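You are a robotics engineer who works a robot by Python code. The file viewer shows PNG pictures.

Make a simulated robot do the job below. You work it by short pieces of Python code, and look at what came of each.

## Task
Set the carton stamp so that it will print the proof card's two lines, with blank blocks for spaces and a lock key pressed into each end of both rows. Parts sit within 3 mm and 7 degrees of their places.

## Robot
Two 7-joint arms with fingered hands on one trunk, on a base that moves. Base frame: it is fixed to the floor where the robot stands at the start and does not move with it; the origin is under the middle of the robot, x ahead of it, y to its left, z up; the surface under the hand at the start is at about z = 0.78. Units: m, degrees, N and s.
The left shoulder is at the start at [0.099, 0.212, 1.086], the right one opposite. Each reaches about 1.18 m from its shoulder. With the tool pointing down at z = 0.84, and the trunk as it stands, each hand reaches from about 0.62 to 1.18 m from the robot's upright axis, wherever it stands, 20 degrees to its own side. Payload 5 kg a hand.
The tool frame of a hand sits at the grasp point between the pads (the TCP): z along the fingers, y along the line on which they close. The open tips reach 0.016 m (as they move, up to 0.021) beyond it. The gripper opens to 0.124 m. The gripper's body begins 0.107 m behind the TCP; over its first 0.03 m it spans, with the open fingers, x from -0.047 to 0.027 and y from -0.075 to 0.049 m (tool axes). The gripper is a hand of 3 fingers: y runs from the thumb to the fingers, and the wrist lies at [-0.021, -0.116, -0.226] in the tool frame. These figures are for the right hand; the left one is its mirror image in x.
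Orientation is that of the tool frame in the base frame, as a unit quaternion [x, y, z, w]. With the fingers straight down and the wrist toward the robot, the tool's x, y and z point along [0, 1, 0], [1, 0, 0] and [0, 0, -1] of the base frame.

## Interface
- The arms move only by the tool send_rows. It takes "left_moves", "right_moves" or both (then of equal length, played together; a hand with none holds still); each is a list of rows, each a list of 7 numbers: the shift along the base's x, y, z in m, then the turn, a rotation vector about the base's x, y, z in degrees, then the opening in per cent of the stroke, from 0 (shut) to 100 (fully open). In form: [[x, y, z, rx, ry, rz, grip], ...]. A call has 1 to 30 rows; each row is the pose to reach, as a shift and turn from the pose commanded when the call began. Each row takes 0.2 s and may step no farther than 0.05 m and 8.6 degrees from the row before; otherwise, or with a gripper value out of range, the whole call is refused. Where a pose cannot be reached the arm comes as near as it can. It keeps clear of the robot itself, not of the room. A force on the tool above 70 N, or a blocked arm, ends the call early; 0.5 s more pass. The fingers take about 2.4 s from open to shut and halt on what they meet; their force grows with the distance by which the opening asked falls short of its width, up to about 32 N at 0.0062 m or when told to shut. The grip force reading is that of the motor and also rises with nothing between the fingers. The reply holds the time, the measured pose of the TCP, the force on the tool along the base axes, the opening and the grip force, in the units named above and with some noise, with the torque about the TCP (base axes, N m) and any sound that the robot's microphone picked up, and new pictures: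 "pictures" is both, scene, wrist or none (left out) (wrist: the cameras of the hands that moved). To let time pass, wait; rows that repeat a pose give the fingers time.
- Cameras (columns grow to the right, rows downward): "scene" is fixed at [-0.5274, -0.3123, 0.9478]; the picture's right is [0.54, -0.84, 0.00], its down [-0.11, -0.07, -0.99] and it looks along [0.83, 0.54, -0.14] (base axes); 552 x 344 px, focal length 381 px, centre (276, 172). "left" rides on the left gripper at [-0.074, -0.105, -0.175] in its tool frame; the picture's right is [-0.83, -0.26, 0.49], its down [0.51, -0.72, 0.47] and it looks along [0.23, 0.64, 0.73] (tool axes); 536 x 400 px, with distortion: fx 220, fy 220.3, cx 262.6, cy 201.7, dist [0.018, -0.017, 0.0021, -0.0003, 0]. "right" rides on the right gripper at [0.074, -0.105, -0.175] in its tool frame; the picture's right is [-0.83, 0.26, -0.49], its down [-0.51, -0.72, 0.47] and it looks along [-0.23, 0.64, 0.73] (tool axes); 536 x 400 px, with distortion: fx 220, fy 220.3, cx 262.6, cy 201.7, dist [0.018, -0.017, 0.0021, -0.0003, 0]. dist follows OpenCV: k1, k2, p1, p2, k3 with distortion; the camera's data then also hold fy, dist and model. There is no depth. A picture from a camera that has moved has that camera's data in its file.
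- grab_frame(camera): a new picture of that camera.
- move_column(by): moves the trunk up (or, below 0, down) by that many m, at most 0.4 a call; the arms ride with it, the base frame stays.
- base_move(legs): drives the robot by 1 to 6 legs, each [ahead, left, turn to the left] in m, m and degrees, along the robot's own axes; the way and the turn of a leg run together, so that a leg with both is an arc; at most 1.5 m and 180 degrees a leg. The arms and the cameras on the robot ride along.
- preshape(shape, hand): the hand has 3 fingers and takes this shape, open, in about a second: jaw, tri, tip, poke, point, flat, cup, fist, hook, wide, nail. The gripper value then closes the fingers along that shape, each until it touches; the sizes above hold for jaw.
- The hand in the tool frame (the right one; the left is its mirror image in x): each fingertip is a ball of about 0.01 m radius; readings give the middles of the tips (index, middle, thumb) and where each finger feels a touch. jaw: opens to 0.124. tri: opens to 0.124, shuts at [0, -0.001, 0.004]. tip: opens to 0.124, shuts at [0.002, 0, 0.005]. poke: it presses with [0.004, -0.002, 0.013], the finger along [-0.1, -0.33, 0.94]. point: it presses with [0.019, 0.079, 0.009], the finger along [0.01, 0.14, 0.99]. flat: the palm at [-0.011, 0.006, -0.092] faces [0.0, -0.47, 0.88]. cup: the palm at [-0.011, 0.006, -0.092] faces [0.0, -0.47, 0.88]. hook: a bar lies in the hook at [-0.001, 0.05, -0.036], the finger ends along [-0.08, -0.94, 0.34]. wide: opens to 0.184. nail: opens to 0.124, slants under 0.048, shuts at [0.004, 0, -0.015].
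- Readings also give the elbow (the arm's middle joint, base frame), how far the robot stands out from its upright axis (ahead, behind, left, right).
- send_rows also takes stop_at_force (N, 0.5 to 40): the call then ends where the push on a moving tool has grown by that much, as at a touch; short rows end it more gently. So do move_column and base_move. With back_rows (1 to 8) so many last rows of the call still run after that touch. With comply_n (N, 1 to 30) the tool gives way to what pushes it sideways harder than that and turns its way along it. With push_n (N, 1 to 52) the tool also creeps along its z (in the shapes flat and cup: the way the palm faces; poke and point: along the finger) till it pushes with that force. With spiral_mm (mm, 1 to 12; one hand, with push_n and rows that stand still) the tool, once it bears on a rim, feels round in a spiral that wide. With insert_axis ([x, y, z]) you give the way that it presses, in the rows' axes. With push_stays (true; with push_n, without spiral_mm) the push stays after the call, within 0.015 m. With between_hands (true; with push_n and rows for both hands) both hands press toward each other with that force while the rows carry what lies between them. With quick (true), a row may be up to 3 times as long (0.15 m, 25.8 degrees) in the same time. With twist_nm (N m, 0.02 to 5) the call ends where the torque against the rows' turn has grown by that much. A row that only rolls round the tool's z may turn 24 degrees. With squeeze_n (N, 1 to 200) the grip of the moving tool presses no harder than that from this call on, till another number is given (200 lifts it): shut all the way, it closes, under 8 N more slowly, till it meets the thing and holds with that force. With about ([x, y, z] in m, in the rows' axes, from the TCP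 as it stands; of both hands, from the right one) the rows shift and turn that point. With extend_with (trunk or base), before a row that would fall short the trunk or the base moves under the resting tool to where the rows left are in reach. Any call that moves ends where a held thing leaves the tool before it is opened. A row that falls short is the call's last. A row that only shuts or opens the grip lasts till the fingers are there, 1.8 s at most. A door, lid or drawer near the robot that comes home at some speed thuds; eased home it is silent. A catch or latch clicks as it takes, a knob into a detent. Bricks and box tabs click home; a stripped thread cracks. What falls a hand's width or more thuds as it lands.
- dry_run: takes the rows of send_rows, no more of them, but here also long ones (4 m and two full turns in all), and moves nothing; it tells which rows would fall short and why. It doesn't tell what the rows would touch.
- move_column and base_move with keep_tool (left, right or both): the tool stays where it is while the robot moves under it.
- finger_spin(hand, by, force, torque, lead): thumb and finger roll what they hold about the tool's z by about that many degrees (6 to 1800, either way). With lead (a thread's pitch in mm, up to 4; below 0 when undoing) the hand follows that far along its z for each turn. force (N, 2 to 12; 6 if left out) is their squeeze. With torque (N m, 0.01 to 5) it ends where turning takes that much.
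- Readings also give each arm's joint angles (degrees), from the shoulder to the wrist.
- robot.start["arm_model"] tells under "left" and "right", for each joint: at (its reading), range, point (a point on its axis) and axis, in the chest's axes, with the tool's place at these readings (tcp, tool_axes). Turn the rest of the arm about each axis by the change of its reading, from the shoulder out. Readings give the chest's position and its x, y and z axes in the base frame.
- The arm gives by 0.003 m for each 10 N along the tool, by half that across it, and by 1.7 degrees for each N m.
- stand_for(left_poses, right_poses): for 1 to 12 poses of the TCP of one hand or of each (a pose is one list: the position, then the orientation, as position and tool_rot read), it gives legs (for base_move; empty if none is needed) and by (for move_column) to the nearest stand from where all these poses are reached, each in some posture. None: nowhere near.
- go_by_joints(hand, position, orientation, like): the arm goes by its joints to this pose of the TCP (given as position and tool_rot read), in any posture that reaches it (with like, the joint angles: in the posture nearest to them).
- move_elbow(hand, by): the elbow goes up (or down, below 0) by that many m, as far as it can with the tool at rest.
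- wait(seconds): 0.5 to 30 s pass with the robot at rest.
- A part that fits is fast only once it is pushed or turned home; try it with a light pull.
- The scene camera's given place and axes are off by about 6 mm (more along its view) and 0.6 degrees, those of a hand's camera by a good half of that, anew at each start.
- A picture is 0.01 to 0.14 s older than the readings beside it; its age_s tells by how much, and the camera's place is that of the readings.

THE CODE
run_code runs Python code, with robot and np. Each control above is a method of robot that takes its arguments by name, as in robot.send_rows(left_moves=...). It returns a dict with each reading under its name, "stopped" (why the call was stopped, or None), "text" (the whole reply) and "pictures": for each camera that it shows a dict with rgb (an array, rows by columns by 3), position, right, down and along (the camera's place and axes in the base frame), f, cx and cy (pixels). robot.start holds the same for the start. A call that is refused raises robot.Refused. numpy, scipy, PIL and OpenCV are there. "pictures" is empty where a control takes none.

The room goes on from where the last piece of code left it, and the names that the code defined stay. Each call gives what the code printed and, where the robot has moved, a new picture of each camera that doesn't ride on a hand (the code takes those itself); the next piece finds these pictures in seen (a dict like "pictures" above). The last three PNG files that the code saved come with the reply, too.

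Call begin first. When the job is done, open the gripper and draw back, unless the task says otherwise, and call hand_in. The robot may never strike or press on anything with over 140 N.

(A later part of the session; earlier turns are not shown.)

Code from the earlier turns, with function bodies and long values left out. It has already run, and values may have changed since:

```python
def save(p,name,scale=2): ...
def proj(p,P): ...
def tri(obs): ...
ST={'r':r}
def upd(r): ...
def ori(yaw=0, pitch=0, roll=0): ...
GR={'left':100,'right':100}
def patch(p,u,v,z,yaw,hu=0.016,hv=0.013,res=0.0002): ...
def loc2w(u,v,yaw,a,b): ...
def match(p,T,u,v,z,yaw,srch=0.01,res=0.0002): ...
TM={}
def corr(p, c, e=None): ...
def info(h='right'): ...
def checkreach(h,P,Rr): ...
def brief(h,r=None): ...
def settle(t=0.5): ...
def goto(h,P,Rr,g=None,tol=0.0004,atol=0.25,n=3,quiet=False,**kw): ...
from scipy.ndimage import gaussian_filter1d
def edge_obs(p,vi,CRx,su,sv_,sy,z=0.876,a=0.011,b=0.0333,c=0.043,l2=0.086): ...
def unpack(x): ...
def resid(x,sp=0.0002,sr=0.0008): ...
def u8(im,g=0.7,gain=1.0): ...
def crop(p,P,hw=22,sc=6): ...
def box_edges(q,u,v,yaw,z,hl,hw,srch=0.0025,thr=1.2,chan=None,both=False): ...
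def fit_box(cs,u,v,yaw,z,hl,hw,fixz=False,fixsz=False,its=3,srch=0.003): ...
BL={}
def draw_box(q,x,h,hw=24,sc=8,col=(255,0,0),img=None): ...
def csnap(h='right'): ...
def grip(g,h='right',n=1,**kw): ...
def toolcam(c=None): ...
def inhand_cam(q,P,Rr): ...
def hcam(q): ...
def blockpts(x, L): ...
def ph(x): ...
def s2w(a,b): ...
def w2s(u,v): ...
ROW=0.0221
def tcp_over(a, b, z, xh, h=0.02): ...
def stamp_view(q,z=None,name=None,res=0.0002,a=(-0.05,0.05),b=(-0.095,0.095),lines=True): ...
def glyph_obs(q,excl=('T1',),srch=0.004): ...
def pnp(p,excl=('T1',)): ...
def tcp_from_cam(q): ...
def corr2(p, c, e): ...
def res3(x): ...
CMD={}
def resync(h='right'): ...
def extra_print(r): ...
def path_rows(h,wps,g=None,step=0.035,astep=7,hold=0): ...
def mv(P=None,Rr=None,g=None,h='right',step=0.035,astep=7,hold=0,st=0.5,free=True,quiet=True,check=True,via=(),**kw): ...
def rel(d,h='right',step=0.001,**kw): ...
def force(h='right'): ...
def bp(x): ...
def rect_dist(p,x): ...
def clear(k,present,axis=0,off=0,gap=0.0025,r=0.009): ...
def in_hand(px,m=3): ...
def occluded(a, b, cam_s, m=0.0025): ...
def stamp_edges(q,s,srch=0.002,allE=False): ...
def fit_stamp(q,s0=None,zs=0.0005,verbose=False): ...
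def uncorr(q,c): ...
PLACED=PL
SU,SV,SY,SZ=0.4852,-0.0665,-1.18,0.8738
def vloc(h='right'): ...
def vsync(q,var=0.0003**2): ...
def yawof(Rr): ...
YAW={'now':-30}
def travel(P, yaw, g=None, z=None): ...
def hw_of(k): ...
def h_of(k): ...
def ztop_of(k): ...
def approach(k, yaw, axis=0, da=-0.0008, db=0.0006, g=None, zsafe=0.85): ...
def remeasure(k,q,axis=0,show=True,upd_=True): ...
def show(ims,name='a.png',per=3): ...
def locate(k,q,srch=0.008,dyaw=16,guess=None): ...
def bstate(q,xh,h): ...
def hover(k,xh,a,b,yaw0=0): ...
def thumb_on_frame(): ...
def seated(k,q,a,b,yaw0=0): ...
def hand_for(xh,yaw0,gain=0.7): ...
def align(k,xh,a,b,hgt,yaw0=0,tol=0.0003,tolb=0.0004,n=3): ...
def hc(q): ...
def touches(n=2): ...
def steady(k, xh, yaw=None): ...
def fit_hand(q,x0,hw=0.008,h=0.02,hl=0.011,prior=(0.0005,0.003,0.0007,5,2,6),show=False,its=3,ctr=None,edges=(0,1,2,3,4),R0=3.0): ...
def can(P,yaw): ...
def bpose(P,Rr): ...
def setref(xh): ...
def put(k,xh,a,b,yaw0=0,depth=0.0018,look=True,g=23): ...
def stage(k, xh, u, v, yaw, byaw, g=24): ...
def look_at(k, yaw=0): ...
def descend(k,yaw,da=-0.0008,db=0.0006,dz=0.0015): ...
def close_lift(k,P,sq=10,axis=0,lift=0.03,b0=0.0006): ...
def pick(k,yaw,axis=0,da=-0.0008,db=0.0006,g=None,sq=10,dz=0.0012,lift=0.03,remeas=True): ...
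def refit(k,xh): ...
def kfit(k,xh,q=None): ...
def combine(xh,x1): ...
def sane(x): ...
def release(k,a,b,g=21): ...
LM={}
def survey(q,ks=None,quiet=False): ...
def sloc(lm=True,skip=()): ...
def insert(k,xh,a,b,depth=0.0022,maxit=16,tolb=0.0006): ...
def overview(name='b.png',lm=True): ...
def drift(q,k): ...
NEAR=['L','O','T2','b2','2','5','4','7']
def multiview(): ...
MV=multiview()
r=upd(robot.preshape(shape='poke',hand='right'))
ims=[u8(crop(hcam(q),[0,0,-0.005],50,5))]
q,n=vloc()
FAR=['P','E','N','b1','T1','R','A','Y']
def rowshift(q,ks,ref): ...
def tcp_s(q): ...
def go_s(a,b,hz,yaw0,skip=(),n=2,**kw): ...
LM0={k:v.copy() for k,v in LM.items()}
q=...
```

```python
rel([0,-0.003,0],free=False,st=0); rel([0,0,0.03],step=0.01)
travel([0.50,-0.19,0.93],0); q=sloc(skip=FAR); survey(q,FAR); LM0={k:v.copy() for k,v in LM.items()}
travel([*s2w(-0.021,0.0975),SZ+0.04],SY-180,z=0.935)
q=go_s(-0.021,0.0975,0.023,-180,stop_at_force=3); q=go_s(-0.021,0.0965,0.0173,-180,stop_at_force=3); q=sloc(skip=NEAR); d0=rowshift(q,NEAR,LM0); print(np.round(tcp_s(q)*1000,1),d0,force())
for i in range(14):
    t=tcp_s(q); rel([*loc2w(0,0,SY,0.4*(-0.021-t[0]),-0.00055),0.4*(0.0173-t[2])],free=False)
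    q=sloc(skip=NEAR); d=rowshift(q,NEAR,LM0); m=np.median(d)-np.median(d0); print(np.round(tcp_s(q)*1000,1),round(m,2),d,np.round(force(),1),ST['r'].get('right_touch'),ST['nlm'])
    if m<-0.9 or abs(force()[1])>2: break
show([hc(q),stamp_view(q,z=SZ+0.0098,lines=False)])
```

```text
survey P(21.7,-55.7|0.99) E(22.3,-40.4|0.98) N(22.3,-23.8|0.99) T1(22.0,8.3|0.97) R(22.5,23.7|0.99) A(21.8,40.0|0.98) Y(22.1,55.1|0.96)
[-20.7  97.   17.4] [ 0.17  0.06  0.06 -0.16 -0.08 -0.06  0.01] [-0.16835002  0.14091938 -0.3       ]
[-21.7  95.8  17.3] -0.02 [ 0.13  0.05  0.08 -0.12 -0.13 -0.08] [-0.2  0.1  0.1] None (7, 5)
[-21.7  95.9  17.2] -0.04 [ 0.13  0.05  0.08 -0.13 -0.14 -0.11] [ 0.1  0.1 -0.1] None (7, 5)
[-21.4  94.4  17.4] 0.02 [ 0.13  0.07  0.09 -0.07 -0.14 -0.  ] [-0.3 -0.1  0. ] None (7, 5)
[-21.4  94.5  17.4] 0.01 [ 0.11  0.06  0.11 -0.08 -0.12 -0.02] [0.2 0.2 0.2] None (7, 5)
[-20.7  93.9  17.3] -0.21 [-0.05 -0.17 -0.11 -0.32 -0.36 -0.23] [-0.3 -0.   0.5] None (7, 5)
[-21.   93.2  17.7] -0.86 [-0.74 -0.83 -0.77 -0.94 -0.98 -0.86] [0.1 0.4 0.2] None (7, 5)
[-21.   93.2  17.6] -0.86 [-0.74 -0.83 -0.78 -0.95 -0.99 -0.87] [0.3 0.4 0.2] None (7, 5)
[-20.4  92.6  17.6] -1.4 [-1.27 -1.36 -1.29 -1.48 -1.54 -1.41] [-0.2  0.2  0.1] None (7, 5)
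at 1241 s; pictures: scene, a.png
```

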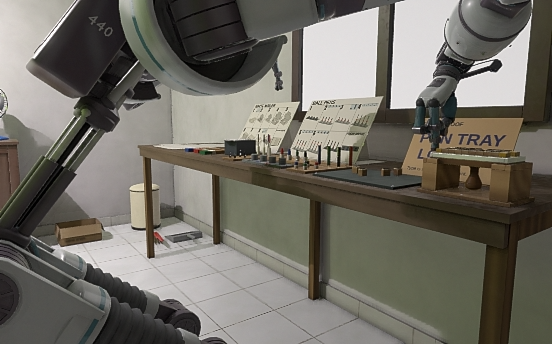

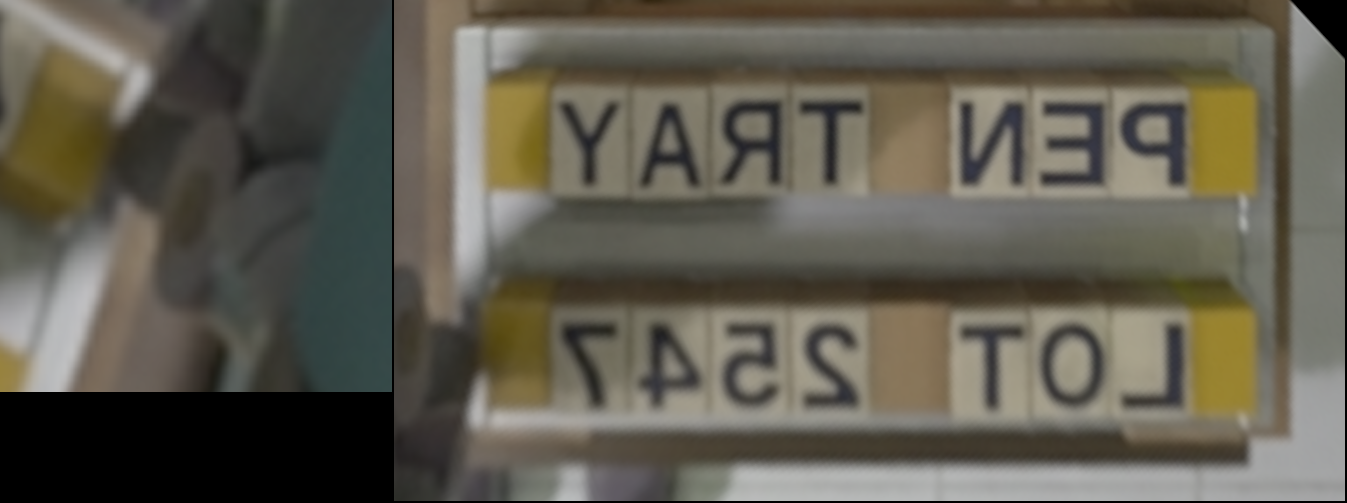

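```python
for k in NEAR:
    if k in LM: LM[k]=LM[k]+np.array([*loc2w(0,0,SY,0,-0.0014),0])
PLACED.update({k:(-ROW,-0.056+0.016*i) for i,k in enumerate(NEAR)}); PLACED.update({k:(ROW,-0.056+0.016*i) for i,k in enumerate(FAR)})
PLACED.update(k4=(-ROW,0.071),k1=(-ROW,-0.071),k3=(ROW,0.071),k2=(ROW,-0.071))
def press(k,yaw0,Fmax=15,lat=0.0070,off=0.0):
    a,b=PLACED[k]; sg=1 if yaw0==0 else -1
    ta,tb=a-sg*0.004,b+off-sg*lat
    P=CMD['right'][0]
    if P[2]<SZ+0.036: mv([P[0],P[1],SZ+0.038],None,step=0.01,st=0)
    travel([*s2w(ta,tb),SZ+0.036],SY+yaw0,z=max(SZ+0.04,P[2]))
    q=go_s(ta,tb,0.031,yaw0,stop_at_force=3,n=3); print(k,'over',np.round(tcp_s(q)*1000,1))
    for i in range(14):
        rel([0,0,-0.001],free=False)
        if force()[2]>1.2: break
    log=[]
    for i in range(16):
        q=sloc(); t=tcp_s(q); F=force(); print('   ',np.round(t*1000,1),'F',np.round(F,1),ST['r'].get('right_touch',[None])[0],ST['r']['right_fingertips'][0])
        if F[2]>Fmax or t[2]<0.017 or np.hypot(F[0],F[1])>8: break
        rel([0,0,-0.0015],free=False)
    im=hc(q)
    rel([0,0,0.02],step=0.003,free=False)
    return im
rel([0,0.003,0],free=False)
im=press('k4',-180,Fmax=12); q=sloc(); survey(q)
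show([im,stamp_view(q,z=SZ+0.0098,lines=False)])
```

```text
k4 over [-18.1  77.8  31.6]
  >> heard: snap
    [-19.1  78.   26.2] F [-0.1  1.2  3.6] [0.0079, 0.0048, 0.0151] [0.0048, 0.0013, 0.0047]
    [-19.8  78.2  26.2] F [-0.3 -0.7  7.7] [0.0076, 0.0054, 0.0153] [0.0041, 0.0011, 0.0039]
    [-19.8  78.2  26. ] F [-0.2  1.   9.6] [0.0078, 0.0043, 0.015] [0.0046, 0.0011, 0.0035]
    [-19.3  78.2  25.2] F [ 1.   0.1 10.6] [0.0079, 0.0048, 0.0139] [0.0048, 0.0002, 0.0045]
    [-18.9  78.1  25.7] F [-0.5 -0.5 16.5] [0.0076, 0.0054, 0.0138] [0.0052, 0.0015, 0.0041]
  survey T1(22.0,8.3|0.98) Y(22.1,55.3|0.97) R(22.4,23.7|0.96) A(21.7,39.9|0.91) P(21.6,-55.8|0.98) N(22.4,-23.9|0.94) E(22.3,-40.5|0.97) 4(-22.1,39.9|0.98) 5(-21.5,23.5|0.97) 2(-21.4,7.8|0.97) T2(-22.4,-23.3|0.99) O(-22.0,-39.6|0.98) L(-21.7,-55.6|0.99)
at 1263 s; pictures: scene, a.png
```

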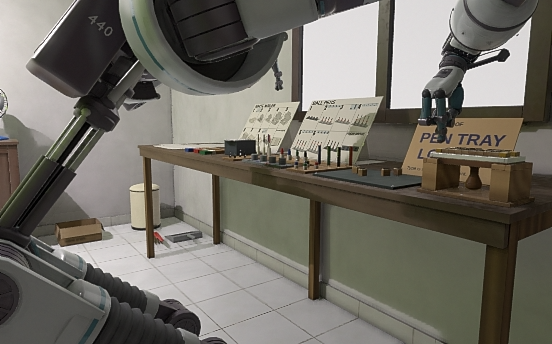

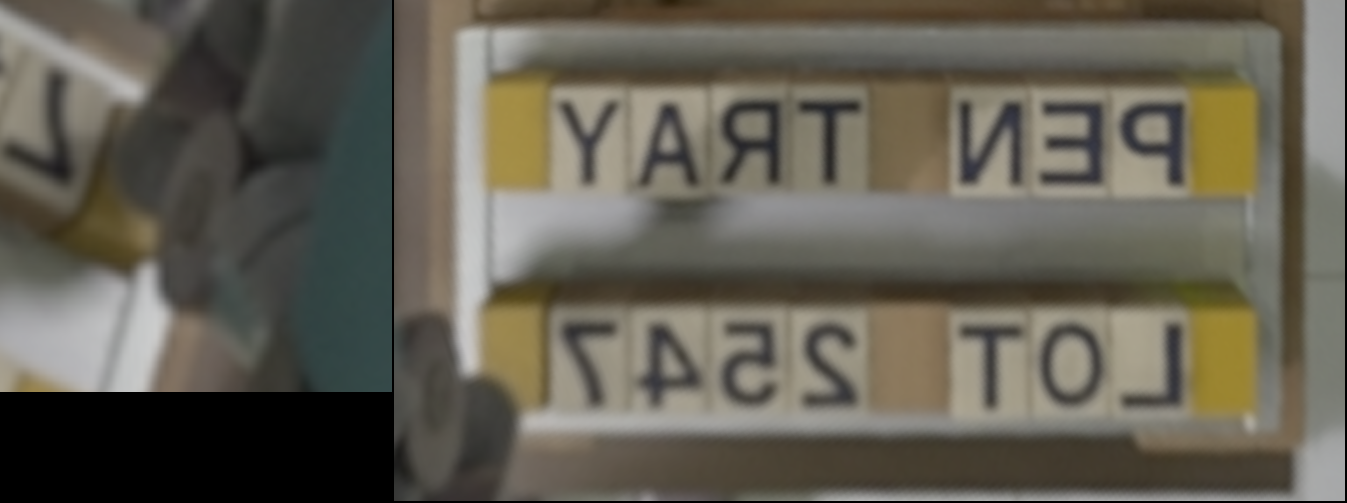

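```python
ims=[press('k3',-180,Fmax=8)]
ims.append(press('k2',0,Fmax=8))
ims.append(press('k1',0,Fmax=8))
travel([0.50,-0.19,0.935],0); q=sloc(); survey(q)
show(ims); stamp_view(q,z=SZ+0.0098,lines=False,name='b.png');
```

```text
k3 over [26.2 77.8 31.1]
  >> heard: snap
    [26.2 77.7 26.1] F [ 0.5 -0.4  2.4] [0.008, 0.0063, 0.0145] [0.0042, 0.0005, 0.0038]
    [25.5 77.8 26.4] F [-0.  -0.6  6. ] [0.0082, 0.0054, 0.0148] [0.0042, 0.0005, 0.0038]
    [25.6 78.2 25.5] F [-0.4 -0.9  7.1] [0.0085, 0.0059, 0.0144] [0.0051, -0.0004, 0.0044]
    [25.9 78.  26. ] F [-0.7 -1.8 10.5] [0.0079, 0.0063, 0.0148] [0.0037, 0.0009, 0.004]
k2 over [ 18.5 -78.   31.1]
    [ 17.9 -78.3  26.5] F [ 0.5 -0.5  2.3] [0.0082, 0.0056, 0.0156] [0.0036, 0.0019, 0.004]
    [ 17.9 -78.3  25.8] F [ 0.3 -0.   3.7] [0.0097, 0.0028, 0.0145] [0.0046, 0.0001, 0.0038]
    [ 16.4 -78.1  24.8] F [-0.5 -0.8  4.6] [0.0092, 0.0024, 0.0145] [0.0051, -0.0018, 0.0031]
    [ 17.1 -78.2  25.1] F [-2.8  0.9  6.2] [0.0093, 0.0027, 0.0141] [0.0051, -0.0018, 0.0031]
    [ 16.3 -78.   25.2] F [-4.3  0.3 10.2] [0.0088, 0.004, 0.0144] [0.0053, -0.0013, 0.0038]
k1 over [-26.4 -78.3  31.2]
  >> heard: snap
    [-26.4 -78.   26.5] F [-1.1 -0.7  3.4] [0.0084, 0.0047, 0.0145] [0.0049, 0.002, 0.0041]
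    [-26.5 -77.3  23.5] F [ 0.5 -0.1  2.5] [0.0099, -0.0046, 0.0127] [0.0061, -0.007, 0.0011]
    [-26.3 -78.   22.4] F [1.5 0.3 4.6] [0.0102, -0.0085, 0.0104] [0.0062, -0.0087, -0.0017]
    [-26.  -78.1  22.3] F [ 1.1 -0.7  6.6] [0.0097, -0.0081, 0.0108] [0.0062, -0.0087, -0.0017]
    [-25.3 -78.2  22. ] F [ 2.1 -0.9  8.2] [0.0112, -0.0081, 0.0113] [0.0065, -0.0101, -0.0005]
  survey T1(22.0,8.3|0.98) Y(22.0,55.1|0.96) R(22.4,23.7|0.98) A(21.7,39.9|0.98) P(21.6,-55.7|0.99) N(22.4,-23.8|0.98) E(22.3,-40.4|0.98) 4(-22.3,40.0|0.97) 5(-21.6,23.7|0.97) 2(-21.4,7.9|0.98) 7(-22.1,56.1|0.97) T2(-22.4,-23.3|0.98) O(-21.9,-39.5|0.98) L(-21.5,-55.5|0.99)
at 1319 s; pictures: scene, a.png, b.png
```

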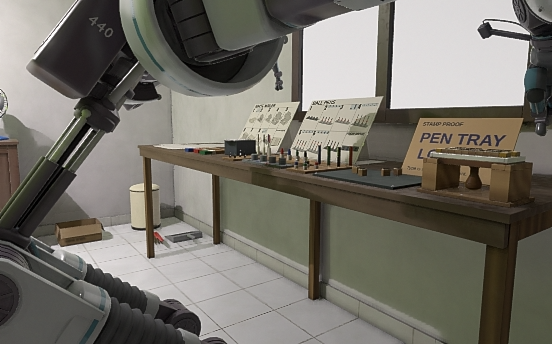

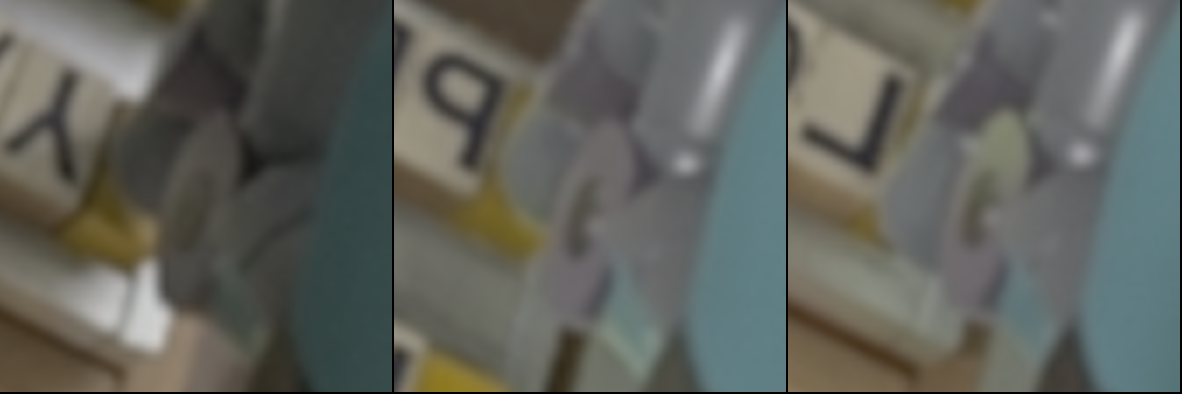

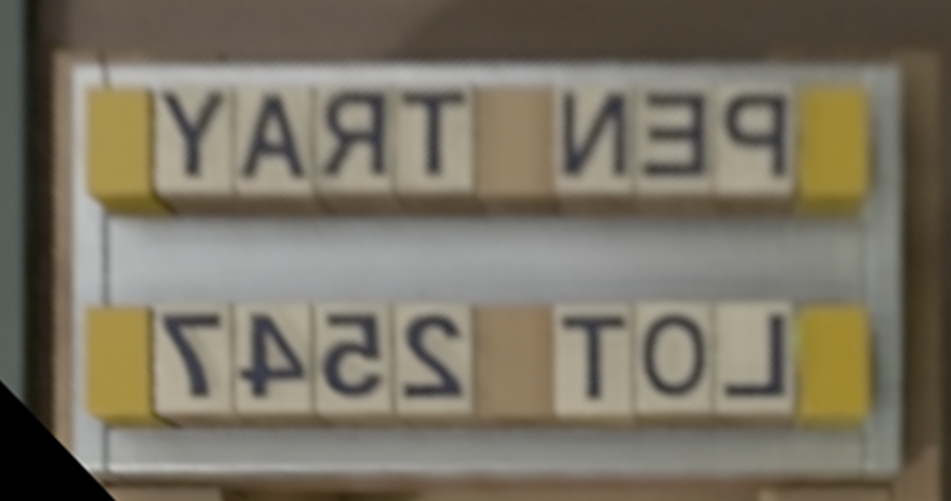

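```python
def upd(r):
    ST['r']=r
    for l in r['text'].split('\n'):
        if 'heard' in l: print('  !!',l,'t',r.get('time_s'))
    return r
r=upd(robot.preshape(shape='poke',hand='right')); settle(); print(ST['r']['right_fingertips'])
q=sloc()
def keyedges(q):
    out={}
    for k in['k3','k2','k4','k1']:
        a,b=PLACED[k]; w=s2w(a,b); im=patch(q,w[0],w[1],SZ+0.0098,SY,0.006,0.011,0.0001).mean(0); y=(im[:,0]+im[:,1])/2-im[:,2]
        g=gaussian_filter1d(y,3,order=1); e=[]
        for sg,lo,hi in[(1,15,70),(-1,150,205)]:
            gg=np.clip(sg*g[lo:hi]-0.5*(sg*g[lo:hi]).max(),0,None); e.append(b*1000+11-0.1*(lo+(gg*np.arange(hi-lo)).sum()/gg.sum()))
        out[k]=np.round(e,2).tolist()
    return out
print(keyedges(q))
im=press('k2',0,Fmax=15,lat=0.0075)
travel([0.50,-0.19,0.935],0); q=sloc(); print(keyedges(q))
show([im,stamp_view(q,z=SZ+0.0098,lines=False)])
```

```text
[[0.0054, 0.0013, 0.0038], [-0.0125, -0.0032, -0.0567], [0.0081, -0.0033, -0.0495]]
{'k3': [77.77, 65.22], 'k2': [-64.47, -78.28], 'k4': [77.94, 65.29], 'k1': [-63.76, -78.47]}
k2 over [ 18.2 -78.9  31.4]
    [ 18.6 -78.   26.2] F [ 0.2 -0.1  1.7] [0.0088, 0.0055, 0.0151] [0.0054, 0.0013, 0.0038]
    [ 18.8 -77.8  26.3] F [ 1.2 -0.9  5.9] [0.0074, 0.0041, 0.0146] [0.0044, 0.0006, 0.0047]
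    [ 18.7 -77.8  25.9] F [ 0.5 -0.9  7.8] [0.0076, 0.0049, 0.0149] [0.0053, 0.0016, 0.0038]
    [ 18.7 -77.8  26.3] F [ 1.4 -0.7 10.4] [0.0077, 0.0046, 0.0144] [0.0046, 0.0008, 0.0046]
    [ 18.4 -77.7  26.1] F [ 1.  -0.4 11.7] [0.0085, 0.0047, 0.0148] [0.0033, 0.0012, 0.004]
    [ 18.8 -77.8  26. ] F [ 1.4 -0.2 13.7] [0.0078, 0.0052, 0.0149] [0.0051, 0.0019, 0.0039]
    [ 20.1 -78.   25.7] F [ 2.9 -0.1 17.5] [0.0081, 0.0042, 0.0151] [0.005, 0.0014, 0.0027]
{'k3': [77.78, 65.22], 'k2': [-64.48, -78.28], 'k4': [77.94, 65.28], 'k1': [-63.8, -78.45]}
at 1343 s; pictures: scene, a.png
```

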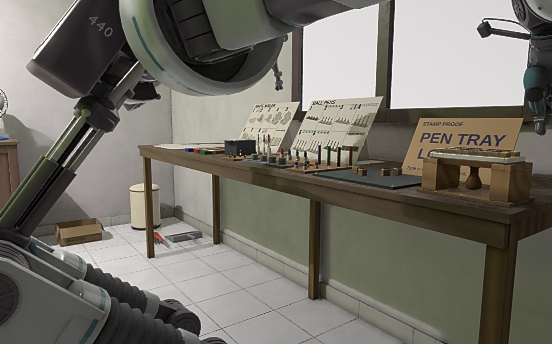

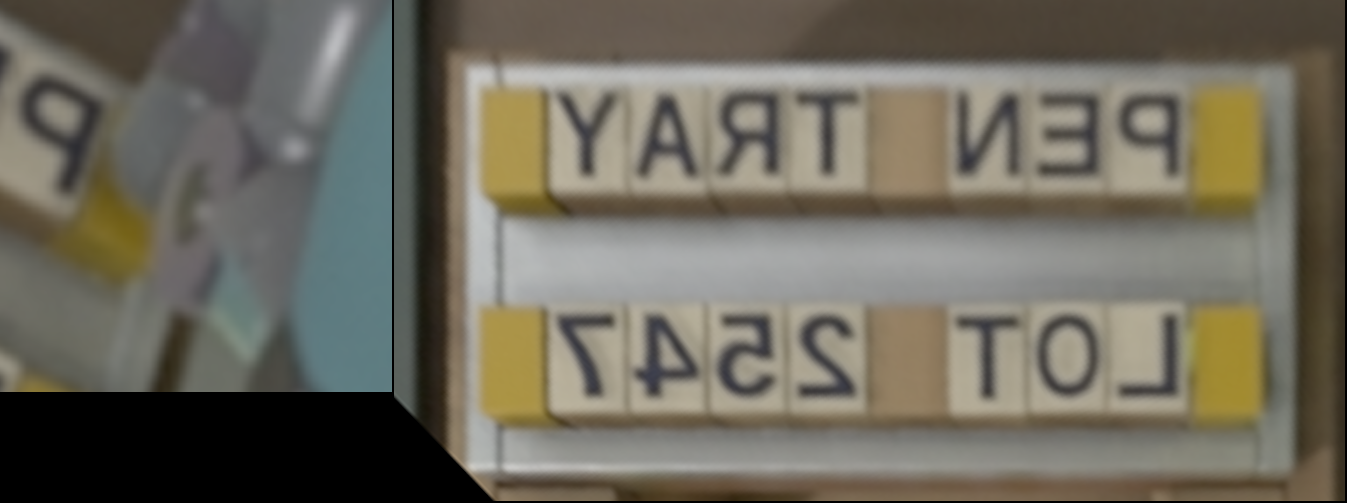

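```python
survey(q,quiet=True); LM0={k:v.copy() for k,v in LM.items()}
travel([*s2w(0.021,-0.0985),SZ+0.04],SY,z=0.935)
q=go_s(0.021,-0.0985,0.024,0,stop_at_force=3); q=go_s(0.021,-0.097,0.0178,0,stop_at_force=3); q=sloc(skip=FAR); print(np.round(tcp_s(q)*1000,1),rowshift(q,FAR,LM0),keyedges(q)['k2'])
for i in range(14):
    t=tcp_s(q); rel([*loc2w(0,0,SY,0.4*(0.021-t[0]),0.0008),0.4*(0.0178-t[2])],free=False)
    q=sloc(skip=FAR); d=rowshift(q,FAR,LM0); print(np.round(tcp_s(q)*1000,1),d,keyedges(q)['k2'],np.round(force(),1),ST['r'].get('right_touch',[None])[0],ST['r']['right_fingertips'][0])
    if np.median(d)>0.4 or abs(force()[1])>2.5 or tcp_s(q)[1]>-0.088: break
rel([0,-0.005,0],free=False,st=0); rel([0,0,0.03],step=0.01)
travel([0.50,-0.19,0.935],0); q=sloc(); print(keyedges(q)); survey(q); stamp_view(q,z=SZ+0.0098,lines=False,name='b.png');
```

```text
[ 21.3 -97.7  17.7] [-0.03 -0.04 -0.03 -0.04  0.01  0.06  0.11] [-64.35, -78.31]
[ 20.9 -96.3  18.2] [-0.18 -0.13 -0.09 -0.09 -0.01  0.02  0.03] [-64.63, -78.42] [0.2 0.1 0.1] None [0.0037, 0.0005, 0.0042]
[ 20.1 -95.8  18. ] [-0.13 -0.08 -0.07 -0.1  -0.02  0.    0.02] [-64.5, -78.33] [ 0.2 -0.1  0. ] None [0.0037, 0.0005, 0.0042]
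[ 21.1 -94.4  17.9] [-0.11 -0.06 -0.02 -0.04  0.02  0.08  0.04] [-64.48, -78.29] [ 0.3 -0.1 -0.1] None [0.0037, 0.0005, 0.0042]
[ 21.7 -93.6  18. ] [-0.08 -0.03 -0.05 -0.01  0.01  0.02] [-64.41, -78.31] [-0.5 -0.3  0.2] None [0.0037, 0.0005, 0.0042]
[ 20.9 -93.2  17.9] [-0.09 -0.04 -0.06 -0.01  0.02  0.02] [-64.46, -78.35] [ 0.2 -0.4  0.1] [0.0132, 0.0011, 0.0071] [0.0037, 0.0005, 0.0042]
[ 20.9 -92.7  17.5] [-0.07 -0.05 -0.05  0.01  0.03 -0.01] [-64.46, -78.09] [ 0.3 -1.7  0.9] [0.0118, 0.0014, 0.0058] [0.0037, 0.0005, 0.0042]
[ 20.9 -92.4  17.6] [-0.08  0.01  0.01  0.07  0.08  0.07] [-64.43, -77.93] [ 0.2 -2.3  0.8] [0.0122, 0.0011, 0.0062] [0.0037, 0.0005, 0.0042]
[ 20.9 -92.   17.7] [-0.08  0.01  0.03  0.04  0.09  0.09] [-64.36, -77.67] [ 0.6 -3.5  0.4] [0.0127, 0.0014, 0.0061] [0.0048, 0.0009, 0.0042]
{'k3': [77.82, 65.27], 'k2': [-64.52, -78.18], 'k4': [78.02, 65.34], 'k1': [-63.99, -78.38]}
  survey T1(21.9,8.3|0.98) Y(22.0,55.1|0.96) R(22.4,23.6|0.98) A(21.6,39.9|0.98) P(21.6,-55.7|0.99) N(22.3,-23.8|0.98) E(22.2,-40.4|0.98) 4(-22.2,40.1|0.97) 5(-21.6,23.7|0.96) 2(-21.3,8.0|0.98) 7(-22.1,56.1|0.97) T2(-22.4,-23.2|0.98) O(-21.9,-39.4|0.98) L(-21.4,-55.4|0.98)
at 1362 s; pictures: scene, b.png
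```

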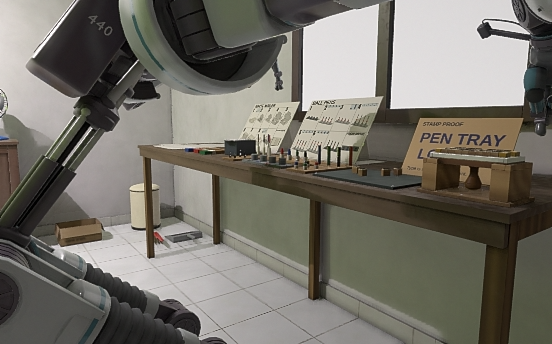

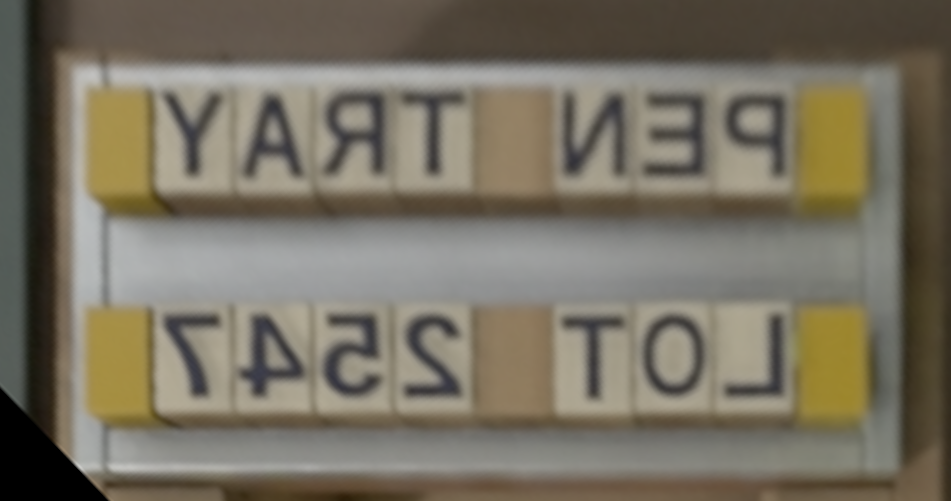

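```python
r=upd(robot.preshape(shape='tip',hand='right')); grip(22); settle()
MV=multiview()
for k in FAR+NEAR:
    if k not in TM: continue
    o=[]
    for q in MV:
        u,v,s=match(q,TM[k],*LM[k],SY,0.003)
        if s>0.85: o.append((q,proj(q,[u,v,LM[k][2]])))
    X,res=tri(o); y,s=None,None
    sc=[match(MV[0],TM[k],X[0],X[1],X[2],SY+d,0.002)[2] for d in np.arange(-8,8.1,1)]
    print(k,np.round(w2s(X[0],X[1])*1000,1),'h',round((X[2]-SZ)*1000,1),'turn',np.arange(-8,8.1,1)[np.argmax(sc)],len(o))
im=stamp_view(MV[0],z=SZ+0.0105,lines=False); im2=stamp_view(MV[2],z=SZ+0.0098,lines=False)
show([np.ascontiguousarray(im[:,::-1]),im2],'a.png',per=1)
travel([0.50,0.12,0.90],0,z=0.94); q=csnap()
for k in 'FBK3':
    x,s=locate(k,q); print(k,'shift',np.round((x-BL[k])[:3]*[1000,1000,1],1),round(s,2))
save(q,'b.png')
```

```text
P [ 21.5 -55.7] h 12.1 turn 0.0 4
E [ 22.1 -40.4] h 12.2 turn 0.0 4
N [ 22.2 -23.8] h 12.0 turn 0.0 4
T1 [21.9  8.3] h 11.9 turn 1.0 4
R [22.3 23.6] h 12.0 turn 0.0 4
A [21.6 40. ] h 11.9 turn 0.0 4
Y [22.  55.1] h 11.9 turn -1.0 4
L [-21.4 -55.4] h 11.7 turn 0.0 4
O [-22.  -39.4] h 12.1 turn 1.0 4
T2 [-22.3 -23.1] h 11.9 turn 0.0 4
2 [-21.4   7.9] h 12.0 turn 1.0 4
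5 [-21.6  23.7] h 11.9 turn 1.0 4
4 [-22.2  40.1] h 11.8 turn 1.0 4
7 [-22.1  56.2] h 11.7 turn 2.0 4
F shift [-0.6 -2.9  7.2] 0.91
B shift [0.3 0.4 0.7] 0.93
K shift [ 2.1  2.  -6.8] 0.98
3 shift [ 0.1  0.4 -0. ] 0.98
at 1380 s; pictures: scene, a.png, b.png
```

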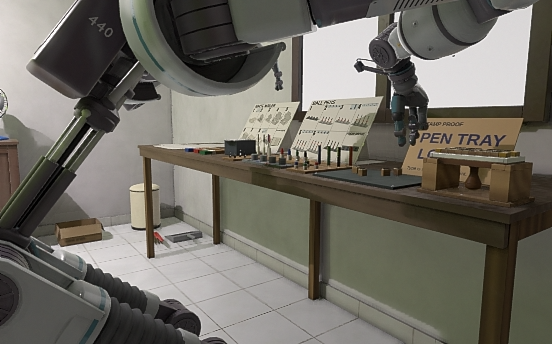

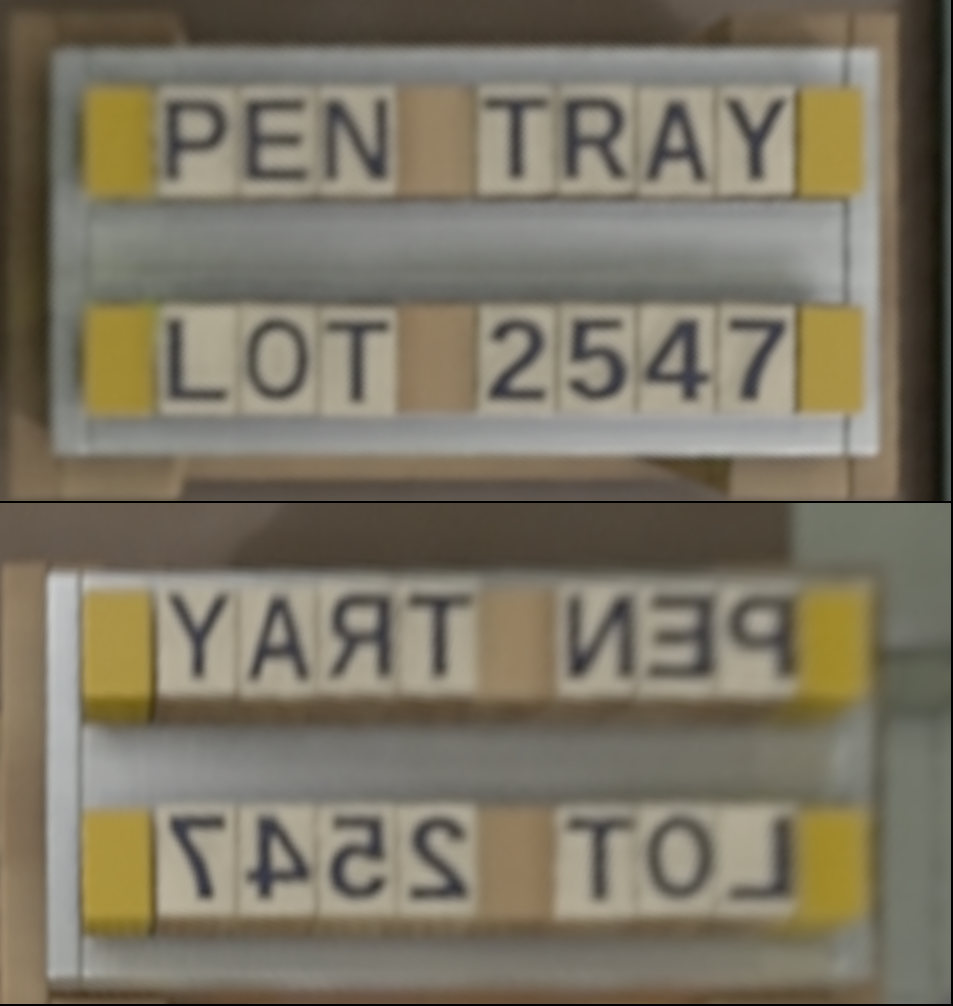

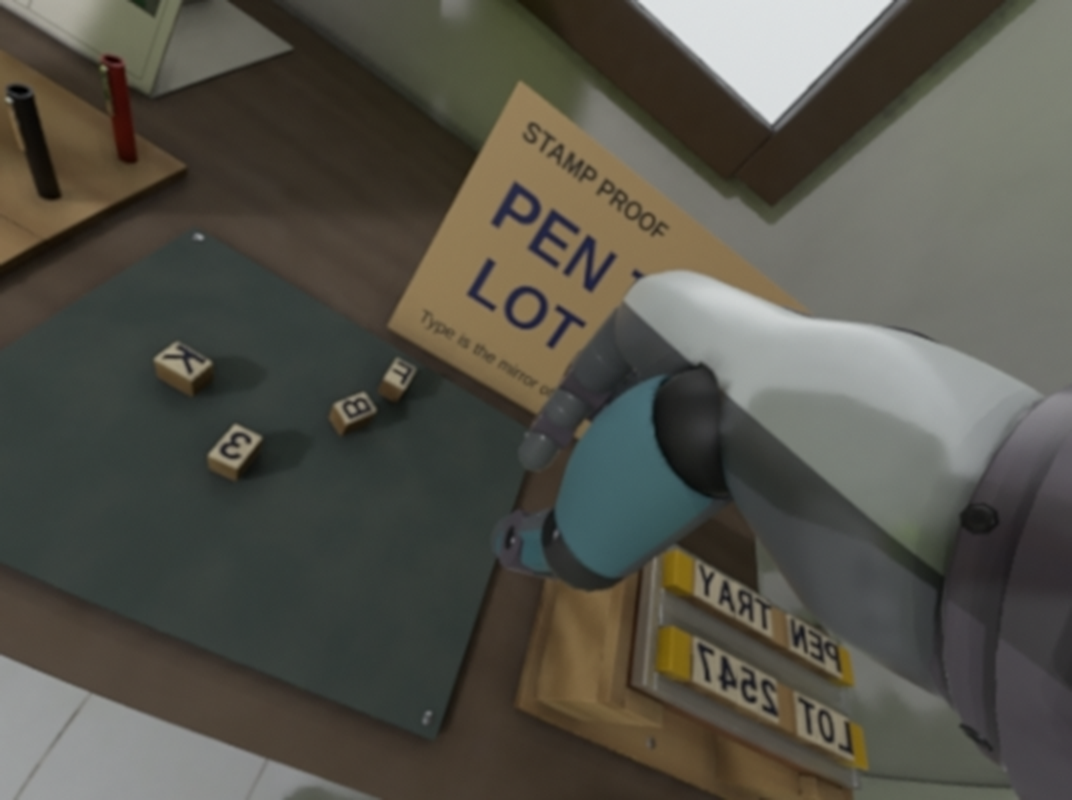

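```python
mv([0.48,0.10,1.02],ori(0))
r=upd(robot.preshape(shape='jaw',hand='right')); GR['right']=100
mv([0.46,-0.16,1.06],ori(0),g=100,quiet=False)
q=csnap(); save(q,'b.png'); print(brief('left'))
```

```text
r t=1386.1 P=[ 459.3 -161.7 1060.2] ypr=[0.  0.  0.2] F=[0.  0.  0.4] w=0.1171 gf=0.0 
l t=1386.1 P=[ 470.4  731.1 1081.5] ypr=[-0.1  0.   0. ] F=[ 0.2 -0.2 -0.3] w=0.1238 gf=0.1
at 1386 s; pictures: scene, b.png
```

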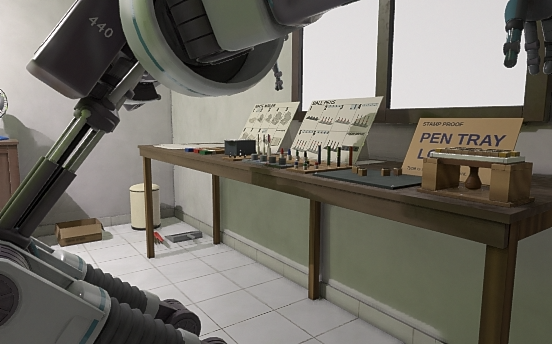

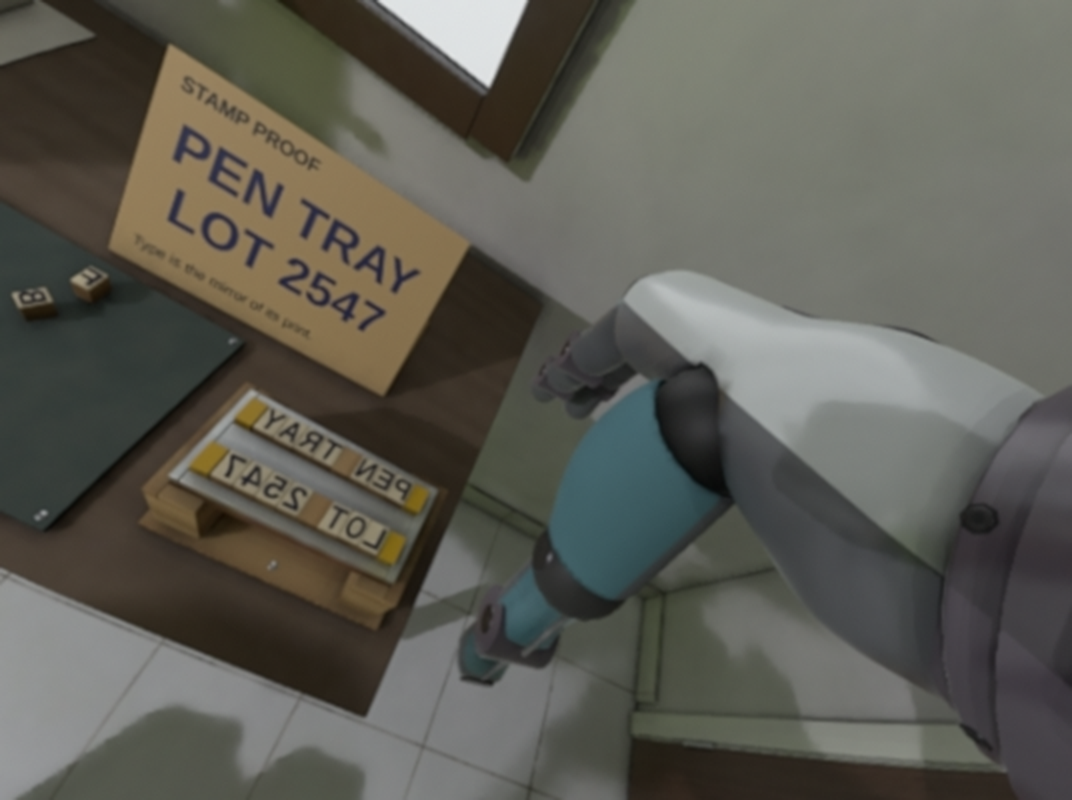

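Request:
hand_in()

```text
Handed in.
```

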